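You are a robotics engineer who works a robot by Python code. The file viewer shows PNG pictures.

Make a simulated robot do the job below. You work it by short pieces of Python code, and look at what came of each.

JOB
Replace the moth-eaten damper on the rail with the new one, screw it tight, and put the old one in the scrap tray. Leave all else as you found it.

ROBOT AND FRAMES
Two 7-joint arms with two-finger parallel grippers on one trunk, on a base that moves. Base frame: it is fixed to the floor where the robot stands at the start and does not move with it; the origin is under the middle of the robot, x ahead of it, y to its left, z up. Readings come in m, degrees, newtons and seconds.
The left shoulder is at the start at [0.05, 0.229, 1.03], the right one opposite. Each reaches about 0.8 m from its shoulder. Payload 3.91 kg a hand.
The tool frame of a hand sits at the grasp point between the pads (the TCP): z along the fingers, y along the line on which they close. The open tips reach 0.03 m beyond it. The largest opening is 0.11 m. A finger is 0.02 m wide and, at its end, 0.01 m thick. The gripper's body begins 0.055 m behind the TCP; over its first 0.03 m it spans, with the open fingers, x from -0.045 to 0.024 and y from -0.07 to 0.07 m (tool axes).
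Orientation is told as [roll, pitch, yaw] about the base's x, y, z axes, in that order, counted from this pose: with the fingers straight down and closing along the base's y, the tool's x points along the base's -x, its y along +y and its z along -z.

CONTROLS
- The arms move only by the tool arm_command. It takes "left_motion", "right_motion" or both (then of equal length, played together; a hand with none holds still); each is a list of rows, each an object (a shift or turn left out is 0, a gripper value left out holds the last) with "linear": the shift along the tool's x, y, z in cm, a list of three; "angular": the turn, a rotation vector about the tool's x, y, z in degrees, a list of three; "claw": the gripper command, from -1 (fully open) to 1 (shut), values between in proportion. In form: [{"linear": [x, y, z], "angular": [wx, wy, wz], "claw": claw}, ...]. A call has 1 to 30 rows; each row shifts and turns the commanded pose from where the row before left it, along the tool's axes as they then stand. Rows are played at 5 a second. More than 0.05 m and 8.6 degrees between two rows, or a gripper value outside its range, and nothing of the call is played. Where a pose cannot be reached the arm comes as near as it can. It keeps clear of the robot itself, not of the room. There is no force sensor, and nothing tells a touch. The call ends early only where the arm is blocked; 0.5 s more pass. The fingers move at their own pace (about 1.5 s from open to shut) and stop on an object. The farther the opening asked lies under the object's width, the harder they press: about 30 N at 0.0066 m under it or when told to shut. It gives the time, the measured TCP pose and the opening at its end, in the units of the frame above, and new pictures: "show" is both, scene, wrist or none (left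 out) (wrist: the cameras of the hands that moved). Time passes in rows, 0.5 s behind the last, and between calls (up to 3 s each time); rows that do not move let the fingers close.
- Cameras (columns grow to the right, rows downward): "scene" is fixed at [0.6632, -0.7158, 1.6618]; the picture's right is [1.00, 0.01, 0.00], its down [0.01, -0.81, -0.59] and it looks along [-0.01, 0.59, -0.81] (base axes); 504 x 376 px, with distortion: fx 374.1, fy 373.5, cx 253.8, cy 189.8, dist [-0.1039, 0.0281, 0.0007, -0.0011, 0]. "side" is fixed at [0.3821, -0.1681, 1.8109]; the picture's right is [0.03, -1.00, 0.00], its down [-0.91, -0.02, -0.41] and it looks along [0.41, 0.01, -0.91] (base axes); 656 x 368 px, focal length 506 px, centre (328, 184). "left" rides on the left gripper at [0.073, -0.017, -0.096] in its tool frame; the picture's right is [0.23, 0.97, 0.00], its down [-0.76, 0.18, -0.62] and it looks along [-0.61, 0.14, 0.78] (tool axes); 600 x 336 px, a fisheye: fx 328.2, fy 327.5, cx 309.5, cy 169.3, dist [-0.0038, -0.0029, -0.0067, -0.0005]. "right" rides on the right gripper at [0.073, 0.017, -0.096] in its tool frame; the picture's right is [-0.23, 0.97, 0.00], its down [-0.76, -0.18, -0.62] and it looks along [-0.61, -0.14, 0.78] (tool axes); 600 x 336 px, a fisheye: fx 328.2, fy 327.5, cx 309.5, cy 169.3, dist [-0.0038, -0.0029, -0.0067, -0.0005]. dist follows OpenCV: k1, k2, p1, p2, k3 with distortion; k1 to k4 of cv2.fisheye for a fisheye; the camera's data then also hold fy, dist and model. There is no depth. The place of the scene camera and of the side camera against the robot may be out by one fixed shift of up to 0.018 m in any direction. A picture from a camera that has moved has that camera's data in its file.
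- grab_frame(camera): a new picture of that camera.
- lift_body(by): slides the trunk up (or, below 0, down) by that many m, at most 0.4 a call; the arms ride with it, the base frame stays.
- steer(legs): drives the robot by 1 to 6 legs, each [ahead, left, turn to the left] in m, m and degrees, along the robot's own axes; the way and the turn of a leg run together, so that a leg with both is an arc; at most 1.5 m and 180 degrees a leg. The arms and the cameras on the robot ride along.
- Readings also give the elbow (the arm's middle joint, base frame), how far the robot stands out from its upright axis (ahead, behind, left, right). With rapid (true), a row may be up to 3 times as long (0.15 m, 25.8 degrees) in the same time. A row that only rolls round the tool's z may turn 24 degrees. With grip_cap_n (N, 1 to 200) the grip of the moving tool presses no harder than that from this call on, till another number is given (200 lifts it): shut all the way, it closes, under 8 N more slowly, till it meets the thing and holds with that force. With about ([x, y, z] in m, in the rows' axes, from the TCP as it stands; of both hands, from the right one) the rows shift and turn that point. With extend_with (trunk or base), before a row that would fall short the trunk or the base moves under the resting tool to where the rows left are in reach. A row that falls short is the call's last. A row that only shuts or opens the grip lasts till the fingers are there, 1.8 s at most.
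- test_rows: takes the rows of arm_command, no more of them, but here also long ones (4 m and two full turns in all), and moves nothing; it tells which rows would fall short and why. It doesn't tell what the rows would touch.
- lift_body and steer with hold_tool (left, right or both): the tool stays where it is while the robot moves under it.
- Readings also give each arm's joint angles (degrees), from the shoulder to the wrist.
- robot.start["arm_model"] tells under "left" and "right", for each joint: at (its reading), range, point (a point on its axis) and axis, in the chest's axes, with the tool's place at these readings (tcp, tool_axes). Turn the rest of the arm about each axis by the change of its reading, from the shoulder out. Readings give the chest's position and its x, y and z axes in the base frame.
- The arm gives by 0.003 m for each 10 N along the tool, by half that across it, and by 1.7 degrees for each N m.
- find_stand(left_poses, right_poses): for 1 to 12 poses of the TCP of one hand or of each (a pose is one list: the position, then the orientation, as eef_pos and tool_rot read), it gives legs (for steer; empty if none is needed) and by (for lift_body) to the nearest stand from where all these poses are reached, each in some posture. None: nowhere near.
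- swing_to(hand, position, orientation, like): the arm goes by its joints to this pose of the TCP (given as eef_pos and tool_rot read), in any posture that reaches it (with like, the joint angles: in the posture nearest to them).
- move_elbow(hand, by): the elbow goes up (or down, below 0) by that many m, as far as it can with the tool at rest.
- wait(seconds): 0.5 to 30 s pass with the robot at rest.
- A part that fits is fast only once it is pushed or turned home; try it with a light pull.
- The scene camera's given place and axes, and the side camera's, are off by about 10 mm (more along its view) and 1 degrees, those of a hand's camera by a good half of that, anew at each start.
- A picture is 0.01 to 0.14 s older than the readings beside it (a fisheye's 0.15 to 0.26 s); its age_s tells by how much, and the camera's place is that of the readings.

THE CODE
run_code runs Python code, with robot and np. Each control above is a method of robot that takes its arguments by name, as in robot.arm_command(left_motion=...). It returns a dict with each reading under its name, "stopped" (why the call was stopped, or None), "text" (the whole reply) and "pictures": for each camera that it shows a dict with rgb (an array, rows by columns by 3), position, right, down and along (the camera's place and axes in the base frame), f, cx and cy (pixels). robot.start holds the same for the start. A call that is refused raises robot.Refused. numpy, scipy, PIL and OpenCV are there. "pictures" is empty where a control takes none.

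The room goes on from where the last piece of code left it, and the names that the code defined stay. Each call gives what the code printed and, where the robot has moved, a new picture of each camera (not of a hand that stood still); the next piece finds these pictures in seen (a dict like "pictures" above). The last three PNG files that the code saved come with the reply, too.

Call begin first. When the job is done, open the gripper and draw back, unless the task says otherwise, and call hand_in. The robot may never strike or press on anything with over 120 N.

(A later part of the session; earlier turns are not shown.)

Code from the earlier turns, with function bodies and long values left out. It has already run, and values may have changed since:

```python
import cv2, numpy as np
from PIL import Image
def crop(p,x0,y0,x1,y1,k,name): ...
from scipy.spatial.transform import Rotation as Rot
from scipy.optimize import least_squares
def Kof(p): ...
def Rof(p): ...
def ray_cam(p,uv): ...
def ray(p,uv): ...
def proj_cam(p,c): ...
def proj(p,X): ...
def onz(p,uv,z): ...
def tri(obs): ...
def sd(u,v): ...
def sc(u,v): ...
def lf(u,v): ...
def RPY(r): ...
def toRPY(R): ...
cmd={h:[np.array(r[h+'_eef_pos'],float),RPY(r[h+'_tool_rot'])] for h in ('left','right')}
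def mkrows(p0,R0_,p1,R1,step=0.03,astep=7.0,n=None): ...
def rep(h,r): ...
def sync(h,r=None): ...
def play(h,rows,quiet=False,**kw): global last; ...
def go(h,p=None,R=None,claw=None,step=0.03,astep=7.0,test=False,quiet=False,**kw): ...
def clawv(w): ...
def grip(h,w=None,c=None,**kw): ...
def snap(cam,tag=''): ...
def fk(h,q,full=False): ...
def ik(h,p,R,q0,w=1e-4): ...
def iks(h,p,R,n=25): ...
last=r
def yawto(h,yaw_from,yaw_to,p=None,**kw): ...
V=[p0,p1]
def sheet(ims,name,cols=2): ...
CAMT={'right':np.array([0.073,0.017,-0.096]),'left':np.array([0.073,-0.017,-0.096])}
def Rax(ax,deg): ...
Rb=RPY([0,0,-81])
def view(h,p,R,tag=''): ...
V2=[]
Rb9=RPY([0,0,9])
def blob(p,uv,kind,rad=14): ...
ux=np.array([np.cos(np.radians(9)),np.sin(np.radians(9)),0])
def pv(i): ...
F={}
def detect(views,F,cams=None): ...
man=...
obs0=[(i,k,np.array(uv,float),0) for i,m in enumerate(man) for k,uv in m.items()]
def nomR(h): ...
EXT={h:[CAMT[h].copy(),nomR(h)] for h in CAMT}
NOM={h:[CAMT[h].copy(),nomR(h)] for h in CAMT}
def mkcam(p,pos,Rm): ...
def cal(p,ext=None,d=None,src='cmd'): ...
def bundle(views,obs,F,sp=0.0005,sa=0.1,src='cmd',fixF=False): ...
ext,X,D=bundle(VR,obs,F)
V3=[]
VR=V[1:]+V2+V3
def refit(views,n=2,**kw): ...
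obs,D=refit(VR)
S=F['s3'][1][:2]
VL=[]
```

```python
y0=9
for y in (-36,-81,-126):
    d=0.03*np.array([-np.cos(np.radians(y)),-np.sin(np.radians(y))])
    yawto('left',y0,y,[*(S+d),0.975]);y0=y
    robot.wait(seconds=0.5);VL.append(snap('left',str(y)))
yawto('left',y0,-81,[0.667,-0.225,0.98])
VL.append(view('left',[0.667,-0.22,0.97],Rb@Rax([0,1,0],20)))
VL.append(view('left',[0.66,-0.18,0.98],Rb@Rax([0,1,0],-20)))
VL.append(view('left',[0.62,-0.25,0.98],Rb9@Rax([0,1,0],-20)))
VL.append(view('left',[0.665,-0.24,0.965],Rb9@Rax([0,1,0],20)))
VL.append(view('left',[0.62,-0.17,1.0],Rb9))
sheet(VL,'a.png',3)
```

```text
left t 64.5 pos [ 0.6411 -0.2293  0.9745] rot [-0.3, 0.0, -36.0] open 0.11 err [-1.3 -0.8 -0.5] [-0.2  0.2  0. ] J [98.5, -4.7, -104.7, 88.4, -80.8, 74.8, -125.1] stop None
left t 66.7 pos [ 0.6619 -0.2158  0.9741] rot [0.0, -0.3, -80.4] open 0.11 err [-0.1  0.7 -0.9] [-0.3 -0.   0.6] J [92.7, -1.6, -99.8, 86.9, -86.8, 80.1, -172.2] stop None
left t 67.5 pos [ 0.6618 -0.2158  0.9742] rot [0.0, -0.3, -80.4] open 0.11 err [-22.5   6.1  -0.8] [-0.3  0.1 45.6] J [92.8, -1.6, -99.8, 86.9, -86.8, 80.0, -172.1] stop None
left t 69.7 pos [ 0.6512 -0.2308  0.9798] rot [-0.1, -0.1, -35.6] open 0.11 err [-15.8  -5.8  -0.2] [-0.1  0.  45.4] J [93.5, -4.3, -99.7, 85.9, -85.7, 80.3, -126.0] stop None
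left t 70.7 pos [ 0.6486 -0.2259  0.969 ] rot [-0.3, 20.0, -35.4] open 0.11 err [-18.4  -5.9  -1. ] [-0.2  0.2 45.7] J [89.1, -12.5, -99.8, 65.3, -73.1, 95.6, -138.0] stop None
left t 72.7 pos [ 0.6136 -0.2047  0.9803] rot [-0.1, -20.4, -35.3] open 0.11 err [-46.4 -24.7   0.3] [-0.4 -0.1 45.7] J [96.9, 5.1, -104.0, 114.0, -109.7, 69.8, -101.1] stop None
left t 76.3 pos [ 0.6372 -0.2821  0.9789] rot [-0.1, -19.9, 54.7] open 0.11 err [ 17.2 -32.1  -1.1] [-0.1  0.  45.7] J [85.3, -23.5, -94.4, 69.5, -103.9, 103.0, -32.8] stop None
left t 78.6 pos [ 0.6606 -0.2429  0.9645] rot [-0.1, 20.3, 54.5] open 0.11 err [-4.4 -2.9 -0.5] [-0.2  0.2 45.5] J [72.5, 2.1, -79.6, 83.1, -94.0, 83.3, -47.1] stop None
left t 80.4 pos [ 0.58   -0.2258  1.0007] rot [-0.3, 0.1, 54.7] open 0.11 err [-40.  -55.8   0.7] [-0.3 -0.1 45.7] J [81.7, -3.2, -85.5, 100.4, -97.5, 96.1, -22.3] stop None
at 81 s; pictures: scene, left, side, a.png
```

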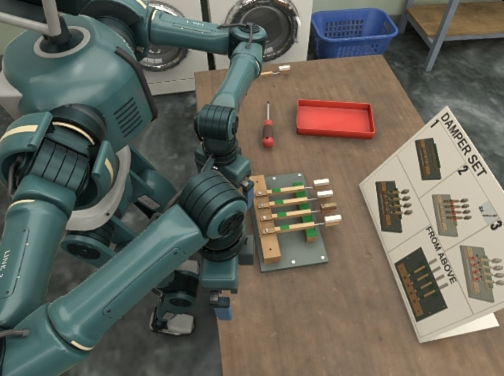

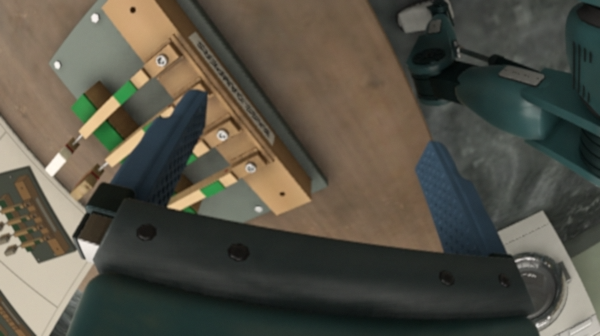

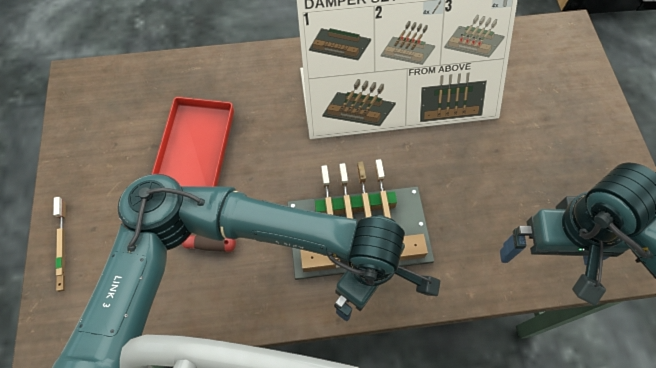

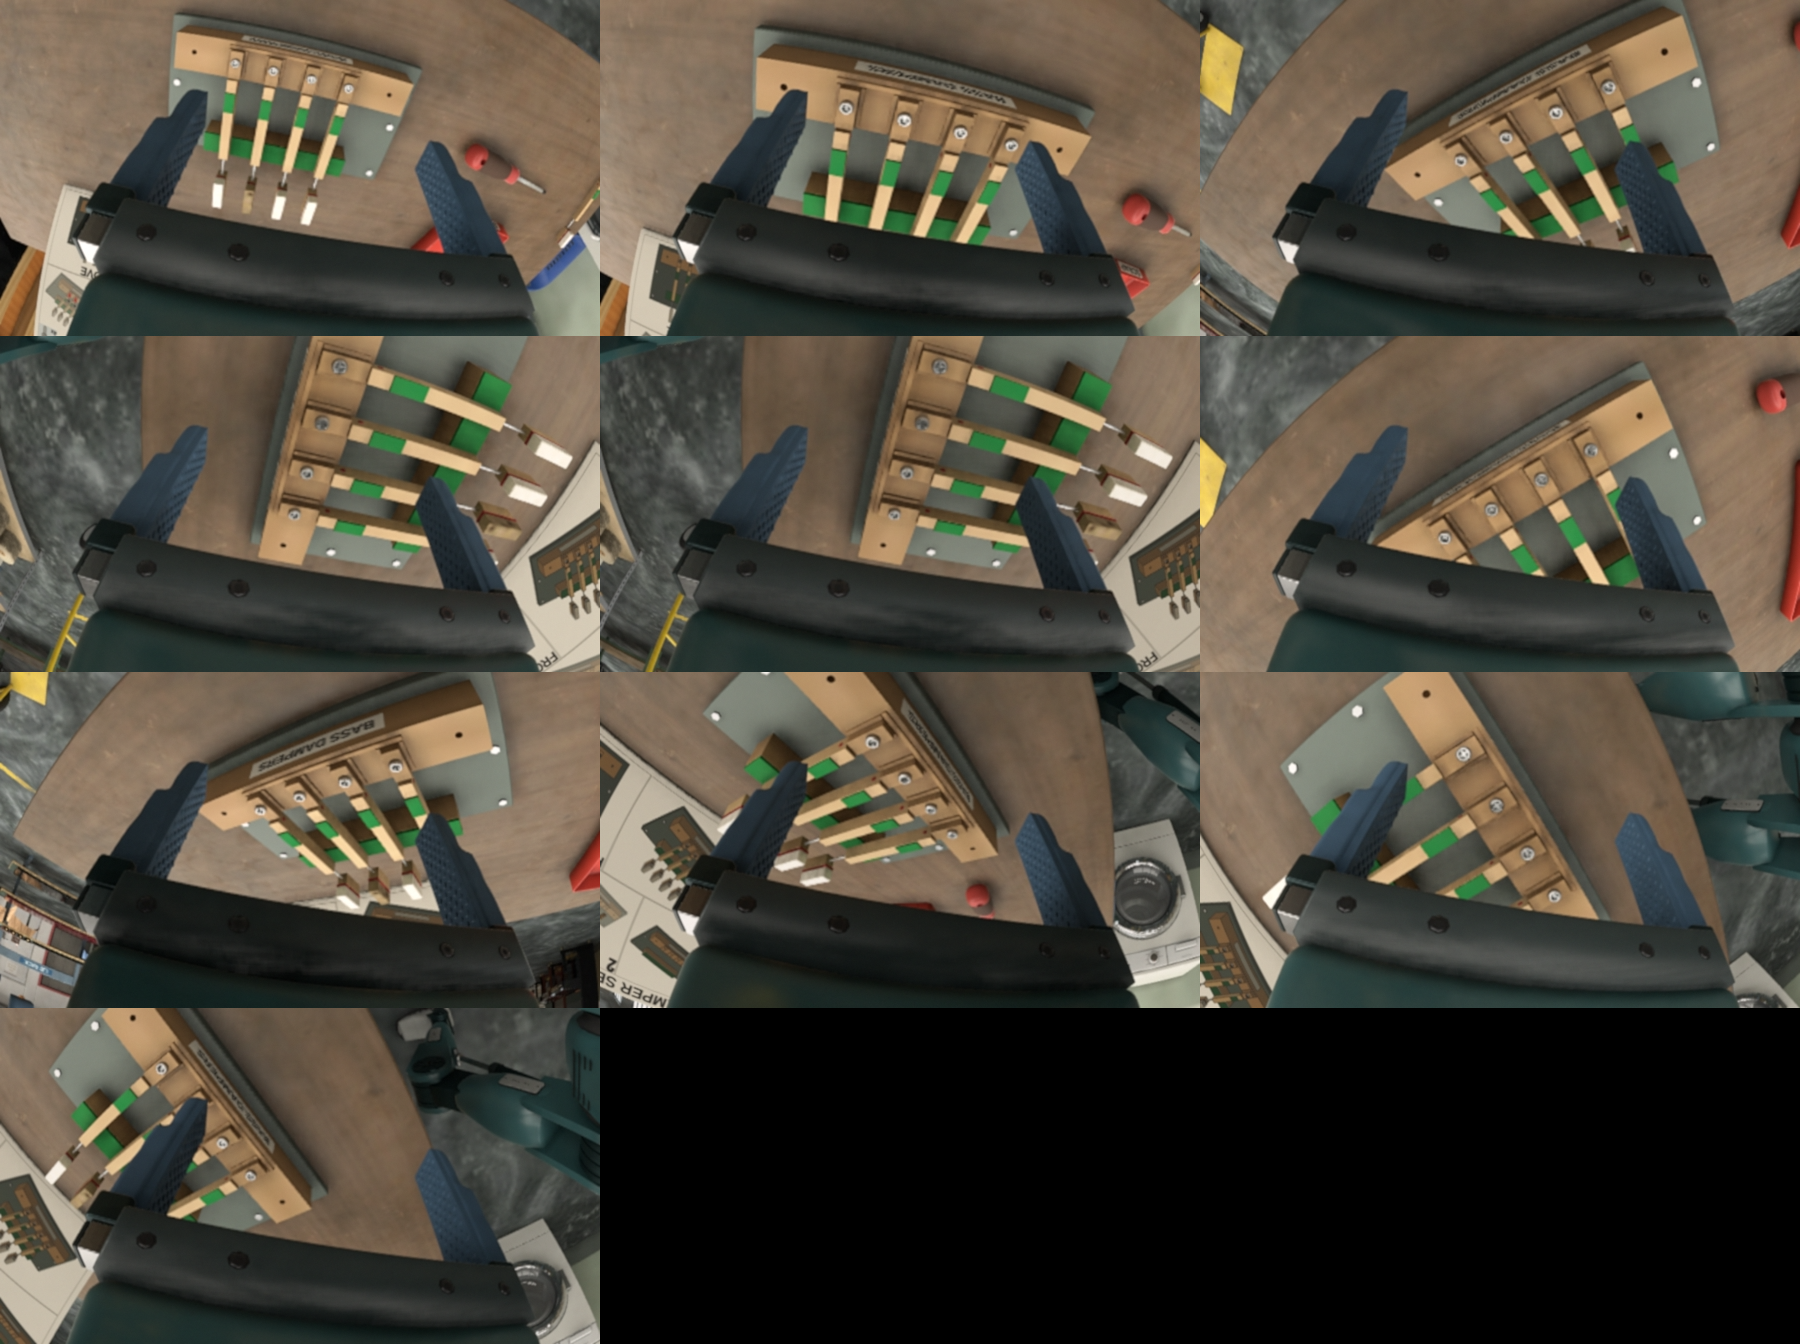

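```python
idx=list(range(4,10))
Rs=[VL[i]['meas']['left'][1]@VL[i]['cmd']['left'][1].T for i in idx]
Rm=Rot.from_matrix(Rs).mean().as_matrix()
tm=np.mean([VL[i]['meas']['left'][0]-Rm@VL[i]['cmd']['left'][0] for i in idx],0)
for i in idx:
    c=VL[i]['cmd']['left'];VL[i]['cmd']['left']=[Rm@c[0]+tm,Rm@c[1]];print((VL[i]['meas']['left'][0]-VL[i]['cmd']['left'][0])*1000)
cmd['left']=[Rm@cmd['left'][0]+tm,Rm@cmd['left'][1]]
def play(h,rows,quiet=False,tol=(0.006,2.5),**kw):
    global last
    for i in range(0,len(rows),30):
        ch=rows[i:i+30]
        r=robot.arm_command(**{h+'_motion':ch},**kw); last=r
        for w in ch:
            cmd[h][0]=cmd[h][0]+cmd[h][1]@np.array(w.get('linear',[0,0,0]))/100
            cmd[h][1]=cmd[h][1]@Rot.from_rotvec(np.radians(w.get('angular',[0,0,0]))).as_matrix()
        e=np.linalg.norm(np.array(r[h+'_eef_pos'])-cmd[h][0]);a=np.degrees(Rot.from_matrix(RPY(r[h+'_tool_rot'])@cmd[h][1].T).magnitude())
        if r['stopped'] or e>tol[0] or a>tol[1] or 'short' in r['text']:
            rep(h,r); print(r['text']); raise RuntimeError('stopped or off')
    if not quiet: rep(h,r)
    return r
manL=[{'s4':(235,63),'s3':(273,71),'s2':(311,80),'s1':(348,89),'hR':(194,52),'hL':(388,95)},
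{'s4':(246,107),'s3':(304,120),'s2':(360,132),'s1':(411,145),'hR':(183,87),'hL':(459,149)},
{'s4':(261,161),'s3':(306,138),'s2':(356,113),'s1':(408,88),'hR':(217,175),'hL':(464,51)},
{'s1':(340,30),'s2':(322,87),'s3':(307,137),'s4':(294,178),'hR':(283,209)},
{'s1':(340,30),'s2':(322,87),'s3':(307,137),'s4':(294,178),'hR':(283,209)},
{'s4':(245,202),'s3':(292,174),'s2':(341,143),'s1':(391,114),'hL':(439,79)},
{'s4':(261,138),'s3':(299,125),'s2':(345,110),'s1':(396,95),'hL':(458,63)},
{'s4':(272,70),'s3':(305,107),'s2':(331,137),'s1':(352,163),'hL':(372,177)},
{'s4':(263,81),'s3':(296,133),'s2':(327,182),'s1':(354,224),'hR':(226,22)},
{'s4':(162,61),'s2':(222,135),'s1':(250,168),'hL':(282,194)}]
obsL=[(i,k,np.array(uv,float),0) for i,m in enumerate(manL) for k,uv in m.items()]
Fk=dict(F)
ext,X,D=bundle(VL,obsL,F,fixF=True,sp=0.001,sa=0.2);EXT.update(ext)
cams=[cal(p,d=D[i]) for i,p in enumerate(VL)]
obsL=[o for o in detect(VL,F,cams) if np.linalg.norm(proj(cams[o[0]],F[o[1]][1])-o[2])<2];print(len(obsL))
ext,X,D=bundle(VL,obsL,F,fixF=True,sp=0.001,sa=0.2);EXT.update(ext)
print((D*np.r_[[1000]*3,[57.3]*3]).round(2))
for h,p in (('left',VL[1]),('right',V[1])):
    c=mkcam(p,EXT[h][0],EXT[h][1])
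    T=np.array([[sx*0.01,sy*0.055,0.03] for sx in(1,-1) for sy in (1,-1)]+[[sx*0.01,sy*0.065,0.03] for sx in(1,-1) for sy in (1,-1)])
    im=cv2.resize(p['rgb'],None,fx=3,fy=3,interpolation=cv2.INTER_CUBIC)
    for uv in proj(c,T): cv2.circle(im,(int(uv[0]*3+1),int(uv[1]*3+1)),3,(255,0,0),-1)
    Image.fromarray(im[150:650,400:1450]).save(h+'.png')
```

```text
[ 0.1921  0.2497 -0.3472]
[ 0.4329  1.2334 -0.5858]
[-1.0649 -0.5696  0.8421]
[ 0.4481 -0.4323 -0.9187]
[-0.4732 -0.3324 -0.1642]
[ 0.4651 -0.1487  1.1738]
rms px 0.29 max 0.9 ext [[  6.7044  -6.4102 -10.9294   0.4527   0.3983  -0.8499]]
86
rms px 0.15 max 0.4 ext [[  7.4181  -6.0252 -10.0314   0.4901   0.1433  -0.8017]]
[[-0.72  0.14 -0.   -0.    0.1   0.08]
 [ 0.15  0.37  0.65 -0.03 -0.01  0.07]
 [-0.58  0.19 -0.27 -0.07  0.03  0.1 ]
 [-1.18  0.35 -0.09 -0.09  0.1   0.59]
 [-0.82 -0.05  0.14 -0.02  0.08  0.03]
 [-0.24  0.2  -0.63  0.    0.03 -0.06]
 [-0.2  -0.22  0.46  0.08 -0.05 -0.05]
 [-0.07  0.92 -0.46  0.01  0.12 -0.18]
 [-0.3   1.03  0.09  0.06  0.05 -0.22]
 [ 0.24  0.42  0.41  0.04 -0.02 -0.03]]
at 81 s; pictures: left.png, right.png
```

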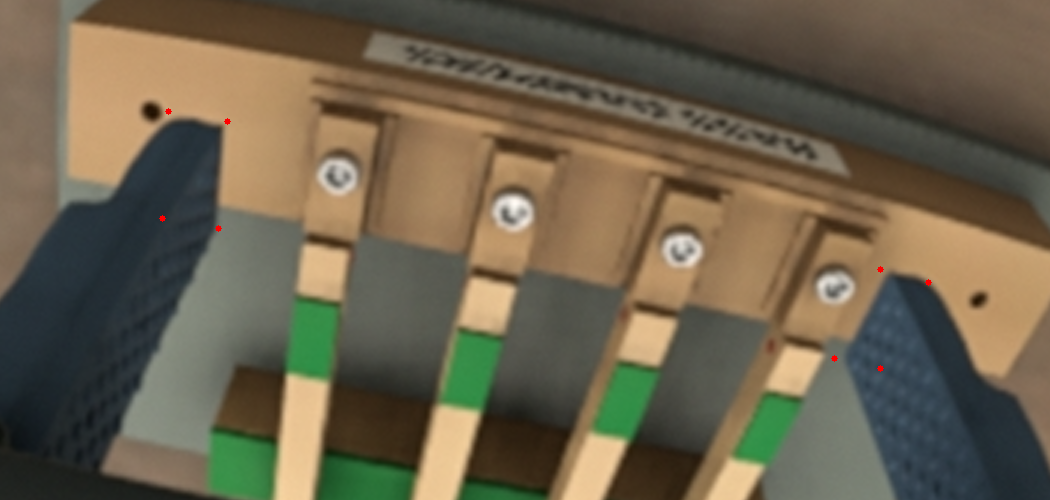

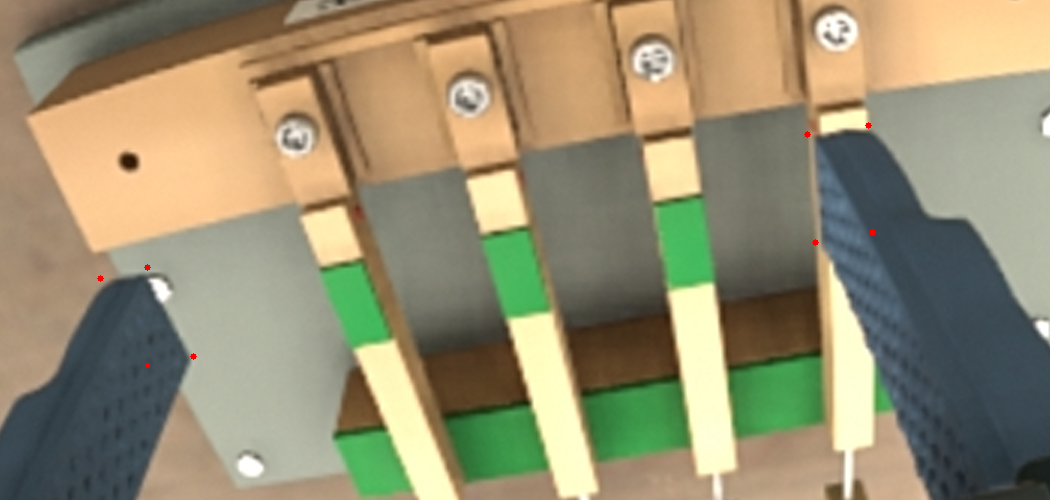

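```python
go('left',[0.62,-0.1,1.05],[0,0,9])
VS=[]
VS.append(view('left',[0.66,0.12,1.0],RPY([0,0,0])))
VS.append(view('left',[0.67,0.10,0.97],RPY([0,0,70])))
VS.append(view('left',[0.72,0.12,0.98],RPY([0,0,0])@Rax([0,1,0],20)))
VN=[]
VN.append(view('left',[0.65,0.35,0.99],RPY([0,0,10])@Rax([0,1,0],15)))
VN.append(view('left',[0.67,0.33,0.97],RPY([0,0,99])))
sheet(VS+VN,'a.png',2)
```

```text
left t 82.7 pos [ 0.6199 -0.0999  1.0506] rot [0.1, 0.1, 8.8] open 0.11 err [-0.1  0.1  0.6] [ 0.1  0.1 -0.2] J [89.3, 20.4, -80.9, 114.0, -86.9, 98.4, -77.4] stop None
left t 84.7 pos [0.6596 0.1206 1.002 ] rot [0.1, 0.0, 0.0] open 0.11 err [-0.4  0.6  2. ] [0.1 0.  0. ] J [80.9, 60.4, -80.4, 120.3, -93.0, 93.8, -120.5] stop None
left t 87.5 pos [0.6706 0.1    0.9702] rot [0.2, -0.2, 70.1] open 0.11 err [ 0.6 -0.   0.2] [0.3 0.1 0.1] J [77.3, 55.6, -81.8, 117.6, -97.4, 91.6, -48.3] stop None
left t 90.8 pos [0.7197 0.1203 0.981 ] rot [0.2, 20.3, -0.3] open 0.11 err [-0.3  0.3  1. ] [ 0.2  0.3 -0.4] J [79.6, 44.4, -81.7, 88.1, -83.3, 105.5, -135.0] stop None
left t 93.5 pos [0.6508 0.3507 0.9915] rot [-0.1, 15.2, 9.7] open 0.11 err [0.8 0.7 1.5] [-0.1  0.2 -0.3] J [76.0, 78.3, -77.5, 91.6, -86.8, 102.7, -156.5] stop None
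left t 96.9 pos [0.6707 0.3304 0.9716] rot [0.0, 0.0, 99.1] open 0.11 err [0.7 0.4 1.6] [ 0.  -0.   0.1] J [70.4, 82.1, -75.0, 102.2, -93.7, 86.2, -60.8] stop None
at 97 s; pictures: scene, left, side, a.png
```

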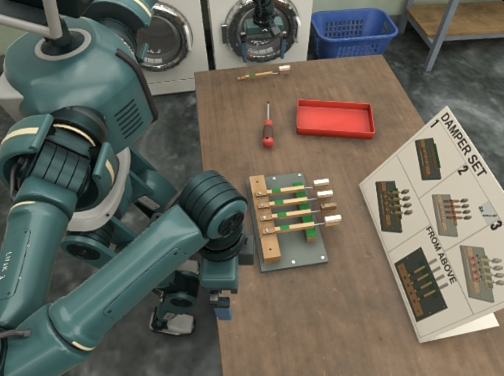

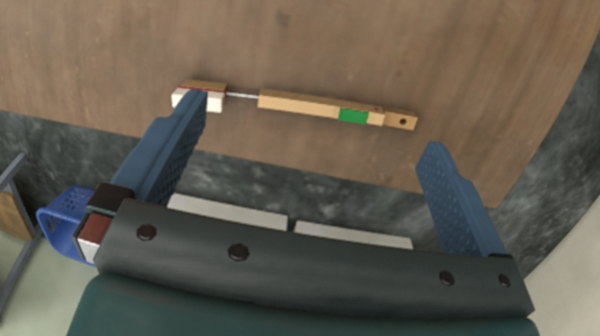

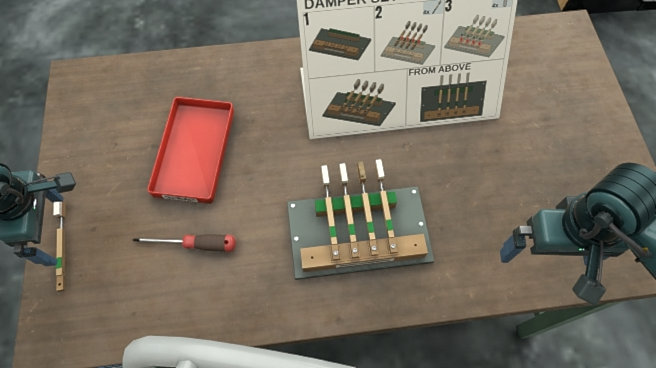

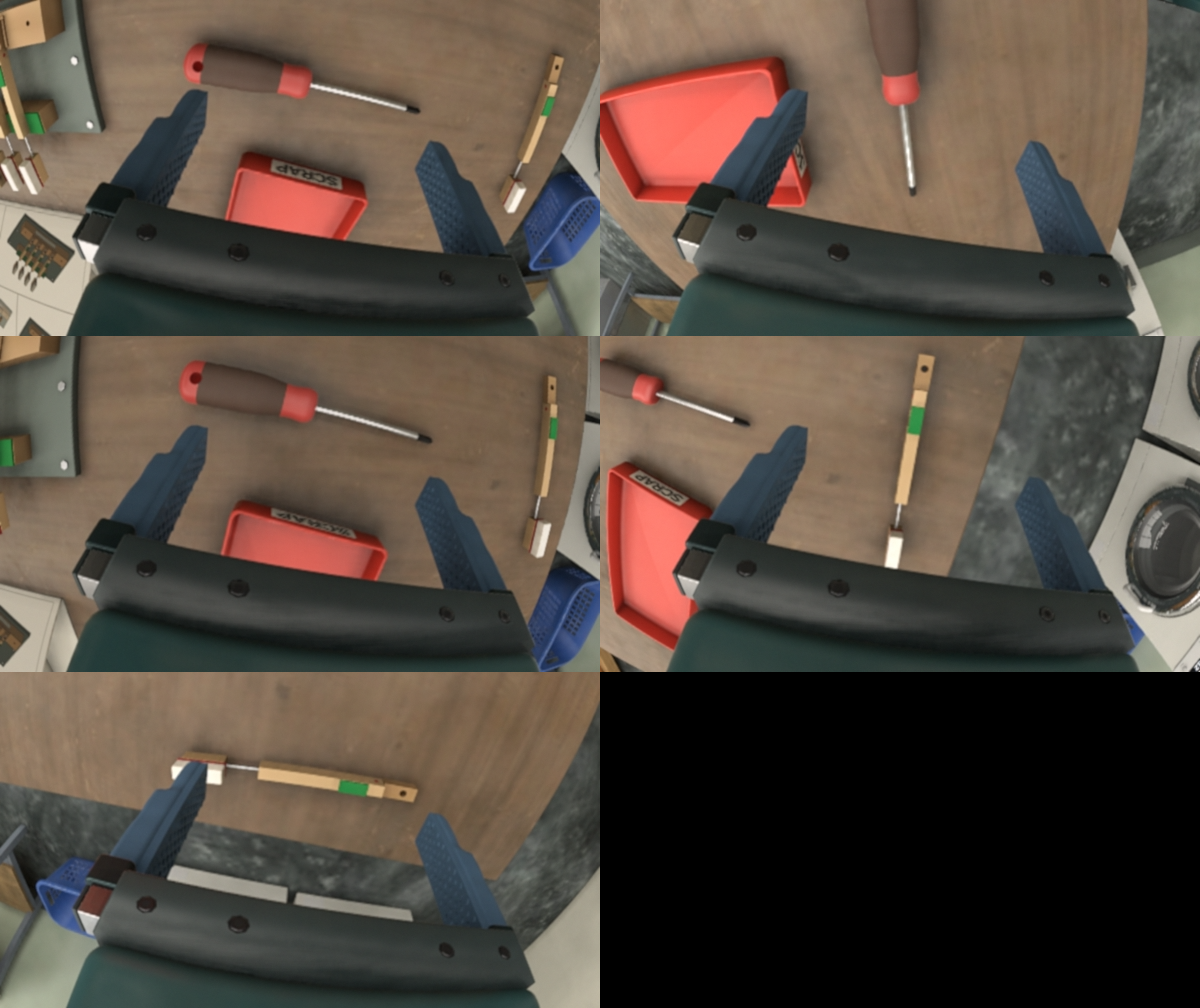

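```python
def zoom(p,x0,y0,x1,y1,k,name=None,grid=10,marks=(),gam=1.0):
    im=p['rgb'] if isinstance(p,dict) else p
    x0,y0=max(0,int(x0)),max(0,int(y0));x1,y1=min(im.shape[1],int(x1)),min(im.shape[0],int(y1))
    c=cv2.resize(im[y0:y1,x0:x1],None,fx=k,fy=k,interpolation=cv2.INTER_CUBIC)
    if gam!=1: c=(255*(c/255.)**gam).astype(np.uint8)
    c=np.ascontiguousarray(c)
    if grid:
        for x in range((x0//grid+1)*grid,x1,grid):
            X=int((x-x0+.5)*k);cv2.line(c,(X,0),(X,8),(0,255,255),1)
            if x%(2*grid)==0: cv2.putText(c,str(x),(X-14,22),0,0.45,(0,255,255),1)
        for y in range((y0//grid+1)*grid,y1,grid):
            Y=int((y-y0+.5)*k);cv2.line(c,(0,Y),(8,Y),(0,255,255),1)
            if y%(2*grid)==0: cv2.putText(c,str(y),(10,Y+4),0,0.45,(0,255,255),1)
    for m in marks:
        cv2.drawMarker(c,(int((m[0]-x0+.5)*k),int((m[1]-y0+.5)*k)),(255,0,255),cv2.MARKER_CROSS,9,1)
    if name: Image.fromarray(c).save(name)
    return c
zoom(VS[0],170,30,440,130,5,'a.png');zoom(VS[2],170,10,440,120,5,'b.png');zoom(VS[1],250,0,350,210,5,'c.png')
```

```text
at 97 s; pictures: a.png, b.png, c.png
```

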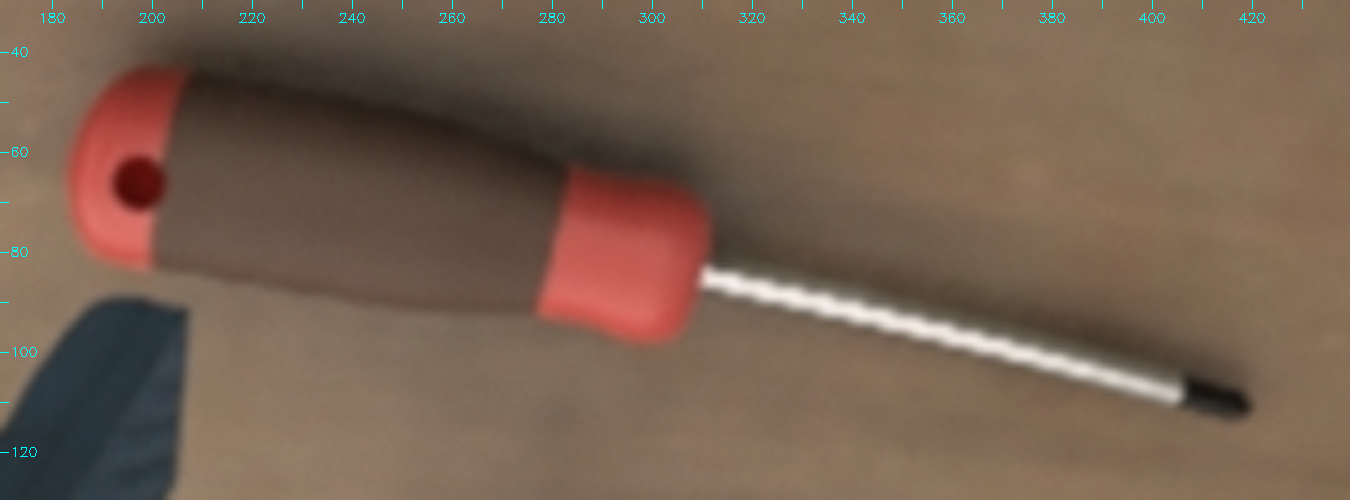

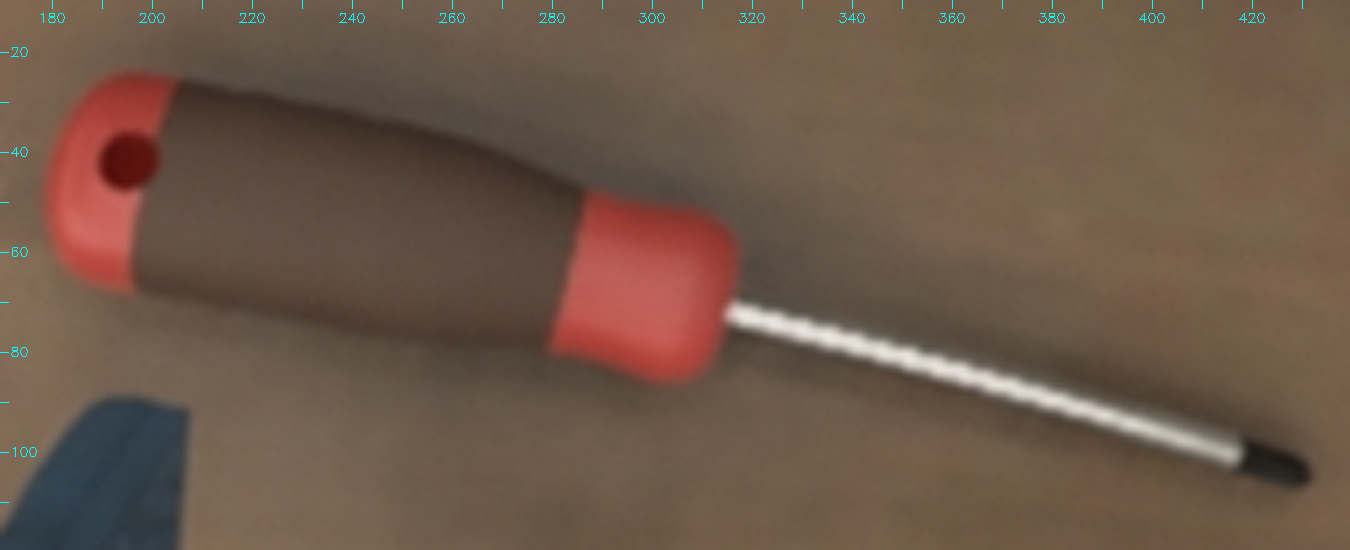

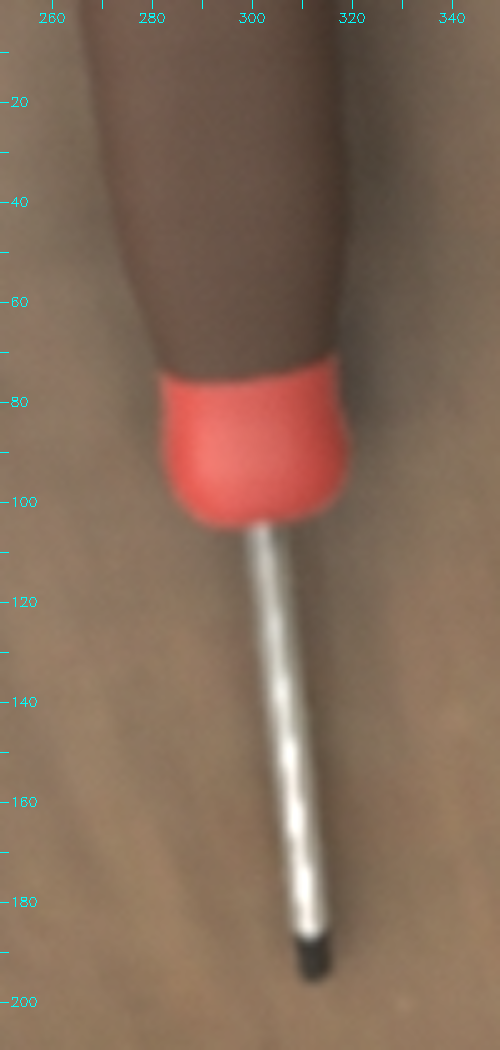

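```python
C=[cal(p) for p in VS]
tip0=tri([(C[0],(419.5,110.7)),(C[2],(431.5,104.5)),(C[1],(312.6,195))]);print('tip',tip0)
print('blk',tri([(C[0],(406,107.5)),(C[2],(418,100.3)),(C[1],(311.8,186))]))
print('hole',tri([(C[0],(197,66)),(C[2],(195,41.5))]))
sh=tri([(C[0],(310,83)),(C[2],(316,71.5)),(C[1],(302.5,100))]);print('shaft',sh)
print('neck',tri([(C[0],(280,77.5)),(C[2],(283,63.5)),(C[1],(299.5,80))]))
en=tri([(C[0],(184,60)),(C[2],(180,43.5))]);print('end',en)
print('cap',tri([(C[0],(204,63)),(C[2],(201,46.5))]))
for z in (0.866,0.87,0.874):
    print(z,onz(C[2],(205,25.5),z),onz(C[2],(196,67.5),z),onz(C[0],(207,43.5),z),onz(C[0],(200,83),z))
zoom(VN[0],270,10,350,240,5,'a.png');zoom(VN[1],160,60,430,140,5,'b.png')
```

```text
tip (array([0.6843, 0.2225, 0.8522]), [0.1, 0.9, 0.8])
blk (array([0.6838, 0.2077, 0.8558]), [0.4, 0.5, 0.6])
hole (array([0.6779, 0.0324, 0.8801]), [0.0, 0.0])
shaft (array([0.6823, 0.1209, 0.8598]), [0.5, 0.3, 0.2])
neck (array([0.6804, 0.0971, 0.8728]), [2.9, 1.9, 2.7])
end (array([0.6809, 0.0168, 0.8655]), [0.1, 0.1])
cap (array([0.6807, 0.0337, 0.8654]), [0.1, 0.1])
0.866 [0.6648 0.0334 0.866 ] [0.6968 0.0331 0.866 ] [0.6637 0.0346 0.866 ] [0.6987 0.0323 0.866 ]
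0.87 [0.6651 0.0344 0.87  ] [0.6965 0.0342 0.87  ] [0.6623 0.0356 0.87  ] [0.6967 0.0333 0.87  ]
0.874 [0.6653 0.0355 0.874 ] [0.6962 0.0352 0.874 ] [0.6609 0.0367 0.874 ] [0.6947 0.0344 0.874 ]
at 97 s; pictures: a.png, b.png
```

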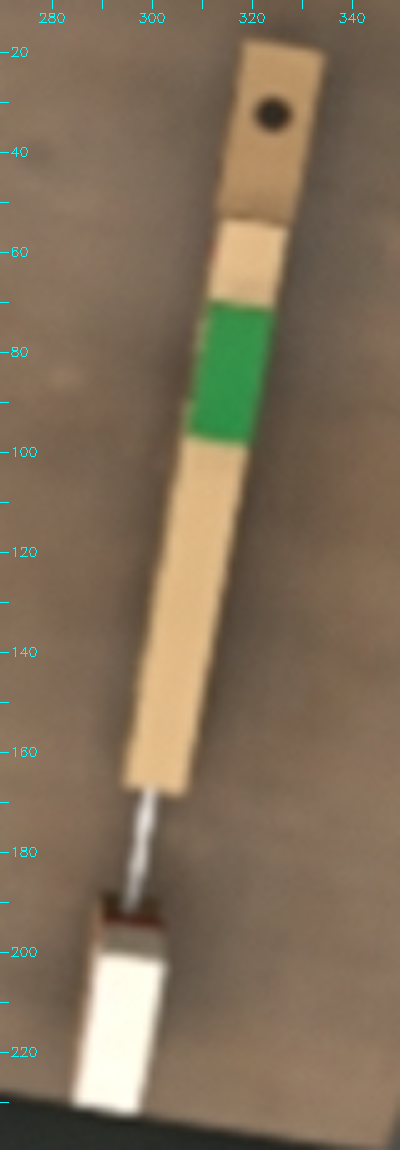

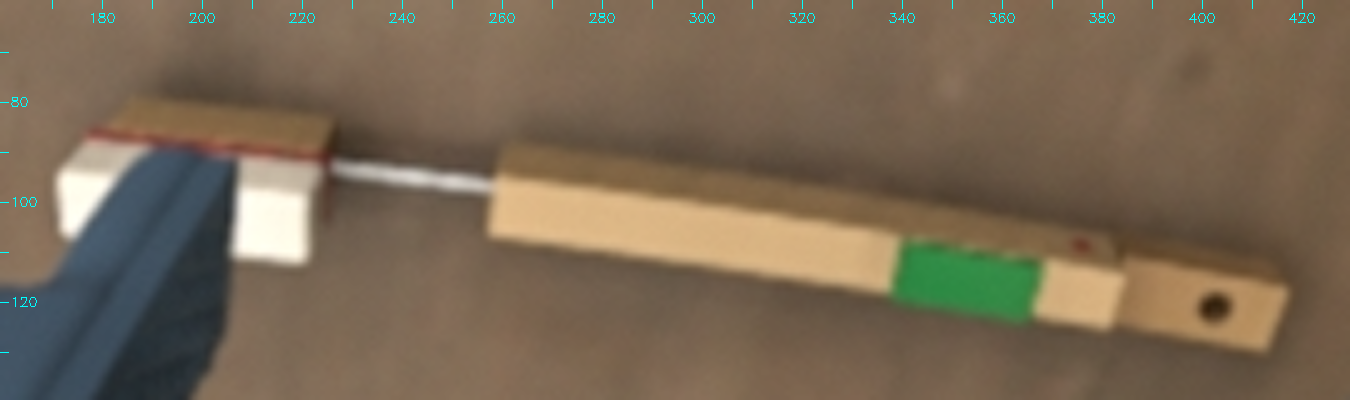

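```python
END0=np.array([0.6809,0.0168,0.8655]);TIP0=np.array([0.6843,0.2225,0.8522])
ax0=(TIP0-END0)/np.linalg.norm(TIP0-END0)
xx=-ax0;zz=np.array([0,0,-1.]);zz=zz-xx*(zz@xx);zz/=np.linalg.norm(zz);Rpick=np.c_[xx,np.cross(zz,xx),zz]
G0=END0+ax0*0.094;Ppick=G0-zz*0.023
print(toRPY(Rpick),G0,Ppick,Ppick+zz*0.03)
go('left',Ppick+[0,0,0.08],Rpick,claw=clawv(0.055))
go('left',Ppick+[0,0,0.03],step=0.015);robot.wait(seconds=0.5)
p=snap('left');c=cal(p)
zoom(p,180,0,440,240,4,'a.png',marks=[proj(c,END0+ax0*s) for s in (0.05,0.084,0.094,0.104,0.15,0.206)])
```

```text
[ 0.      3.6989 89.053 ] [0.6825 0.1106 0.8594] [0.6825 0.1121 0.8824] [0.6824 0.1101 0.8525]
left t 99.5 pos [0.6818 0.1136 0.9636] rot [0.1, 3.6, 88.8] open 0.055 err [-0.7  1.5  1.2] [ 0.1  0.1 -0.3] J [71.6, 57.9, -76.2, 114.5, -97.4, 89.4, -35.7] stop None
left t 100.7 pos [0.6816 0.1125 0.9129] rot [0.1, 3.6, 88.9] open 0.055 err [-0.9  0.4  0.5] [ 0.1  0.1 -0.2] J [66.2, 57.0, -78.9, 112.3, -102.9, 83.6, -36.7] stop None
at 101 s; pictures: scene, left, side, a.png
```

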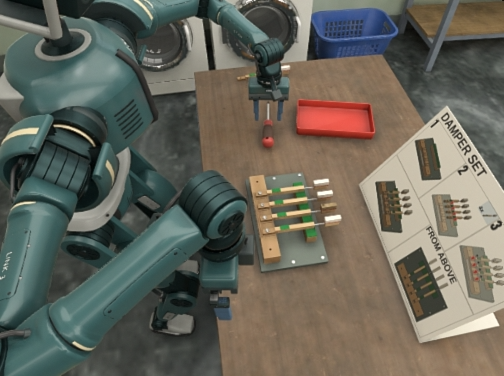

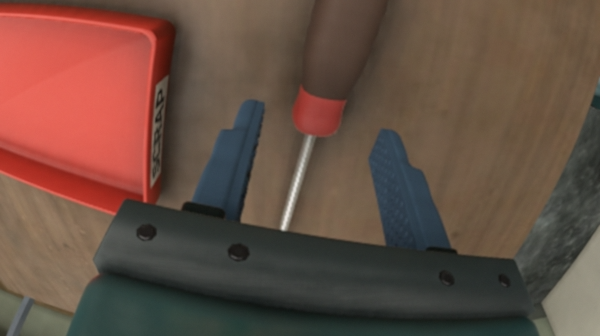

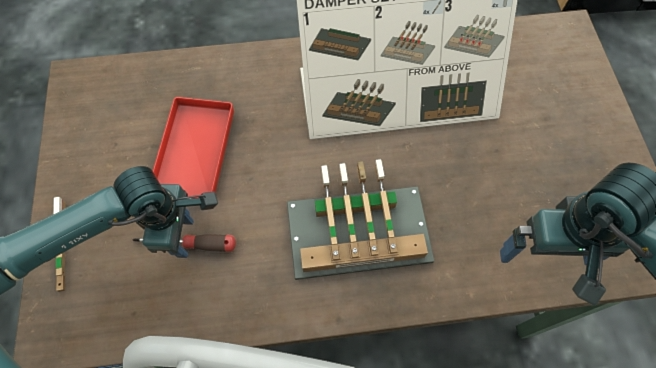

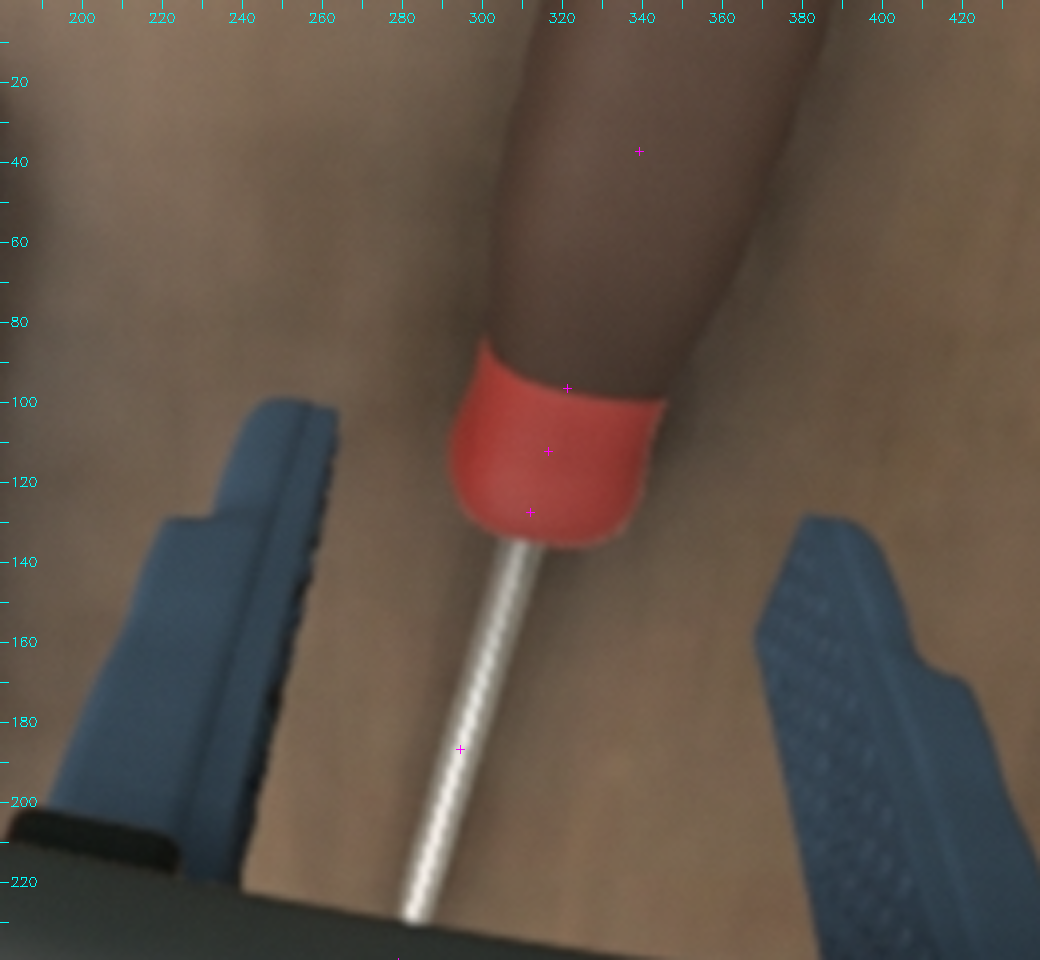

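```python
G0=END0+ax0*0.090;Ppick=G0-zz*0.023
go('left',Ppick,step=0.008)
grip('left',c=1);robot.wait(seconds=0.5)
p=snap('left')
go('left',Ppick+[0,0,0.06],step=0.012);robot.wait(seconds=0.5)
p2=snap('left');sheet([p,p2],'a.png')
```

```text
left t 102.3 pos [0.6822 0.1091 0.8821] rot [0.1, 3.6, 88.9] open 0.055 err [-0.2  1.  -0.5] [ 0.1  0.1 -0.2] J [63.3, 55.5, -80.5, 110.2, -106.2, 80.3, -36.8] stop None
left t 103.3 pos [0.6822 0.109  0.8821] rot [0.0, 3.6, 88.9] open 0.0263 err [-0.2  0.9 -0.5] [ 0.1 -0.  -0.2] J [63.3, 55.5, -80.5, 110.2, -106.2, 80.3, -36.8] stop None
left t 105.3 pos [0.6808 0.1089 0.9445] rot [0.1, 3.6, 88.9] open 0.0263 err [-1.6  0.8  1.9] [ 0.1  0.1 -0.2] J [68.8, 57.0, -76.4, 113.9, -100.0, 87.6, -35.5] stop None
at 106 s; pictures: scene, left, side, a.png
```

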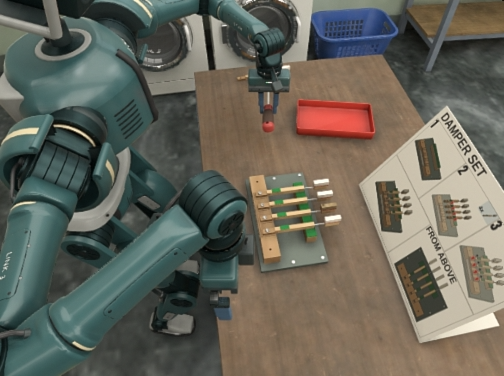

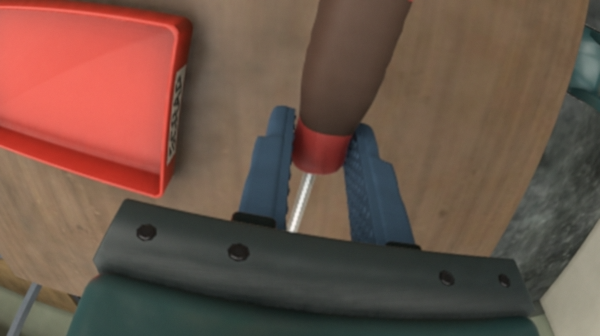

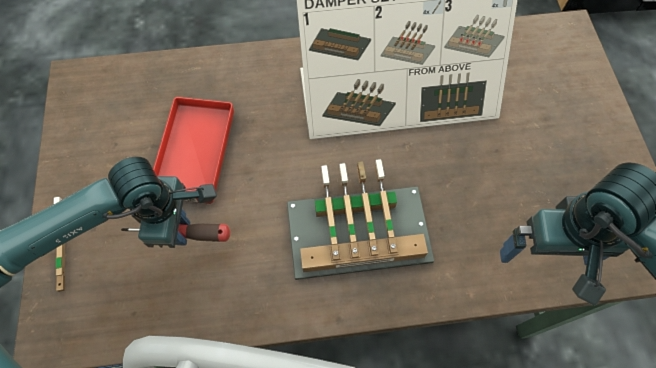

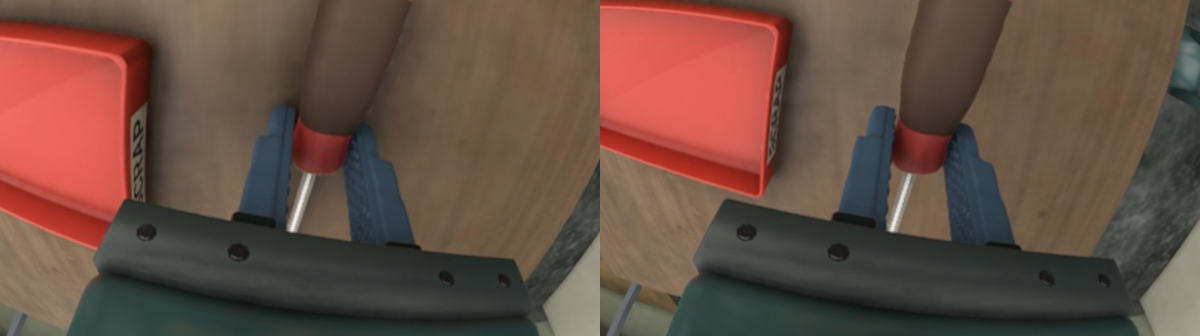

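```python
RLh=Rax([1,0,0],-45)@RPY([0,0,90]);axh=-RLh[:,0];Gh=np.array([0.65,-0.09,1.05]);PLh=Gh-RLh[:,2]*0.023
print(axh,PLh)
print('L',ik('left',PLh,RLh,np.array(last['left_joint angles'])))
PRh=Gh-axh*0.05
for yaw in (0,-90,-180):
    RR=Rax([1,0,0],45)@RPY([0,0,yaw]);q0=np.array(last['right_joint angles']);q0[6]=-110-yaw
    q,e=ik('right',PRh,RR,q0);print(yaw,q.round(0),e,fk('right',q,True)[2][3])
go('left',[0.66,0.05,1.05],Rpick,test=True)
```

```text
[ 0.      0.7071 -0.7071] [ 0.65   -0.0737  1.0663]
L (array([ 66.0915,  46.8524, -61.3244, 121.6942, -82.7338,  65.056 , -21.5819]), np.float64(1.5058489137423533e-07))
0 [ 103.   43. -100.  119.  -67.   41. -112.] 3.4172868465199124e-07 [ 0.557  -0.5444  1.2458]
-90 [ 103.   43. -100.  119.  -67.   41.  -22.] 3.4178355482995333e-07 [ 0.557  -0.5444  1.2459]
-180 [ 103.   43. -100.  119.  -67.   41.   68.] 3.418779191315067e-07 [ 0.557  -0.5444  1.2459]
every row is in reach
at 106 s; pictures: scene, side
```

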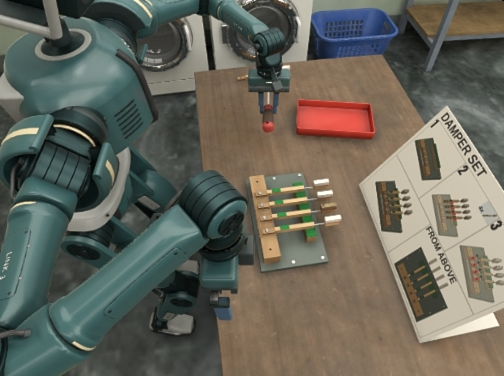

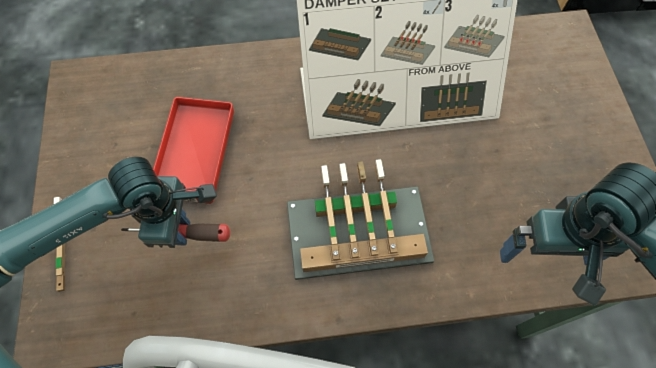

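```python
Gh=np.array([0.65,-0.03,1.03]);PLh=Gh-RLh[:,2]*0.023;PRh=Gh-axh*0.05
RRh=Rax([1,0,0],45)@RPY([0,0,0])
go('left',[0.66,0.05,1.03],Rpick,step=0.02)
go('left',PLh,RLh,step=0.02,astep=5)
go('right',PRh-axh*0.10,RRh,claw=clawv(0.06));robot.wait(seconds=0.5)
pr=snap('right');pl=snap('left')
c=cal(pr);zoom(pr,180,0,440,240,4,'a.png',marks=[proj(c,Gh+axh*(s-0.09)) for s in (0,0.017,0.084,0.104,0.206)])
```

```text
left t 107.4 pos [0.6591 0.0507 1.032 ] rot [0.1, 3.6, 88.9] open 0.0263 err [-0.9  0.7  2. ] [ 0.1  0.1 -0.2] J [78.9, 49.2, -72.6, 119.5, -90.5, 98.0, -21.7] stop None
left t 109.5 pos [ 0.6487 -0.0129  1.0471] rot [0.0, 44.8, 89.7] open 0.0263 err [-1.3  0.8  0.8] [ 0.2 -0.  -0.3] J [61.2, 58.4, -59.6, 122.4, -75.9, 63.9, -34.2] stop None
right t 112.3 pos [ 0.6513 -0.1345  1.1345] rot [44.8, 0.3, 0.2] open 0.0596 err [ 1.3  1.6 -1.6] [-0.2  0.3  0.2] J [116.6, 42.8, -106.5, 118.0, -51.6, 41.7, -118.9] stop None
at 113 s; pictures: scene, right, left, side, a.png
```

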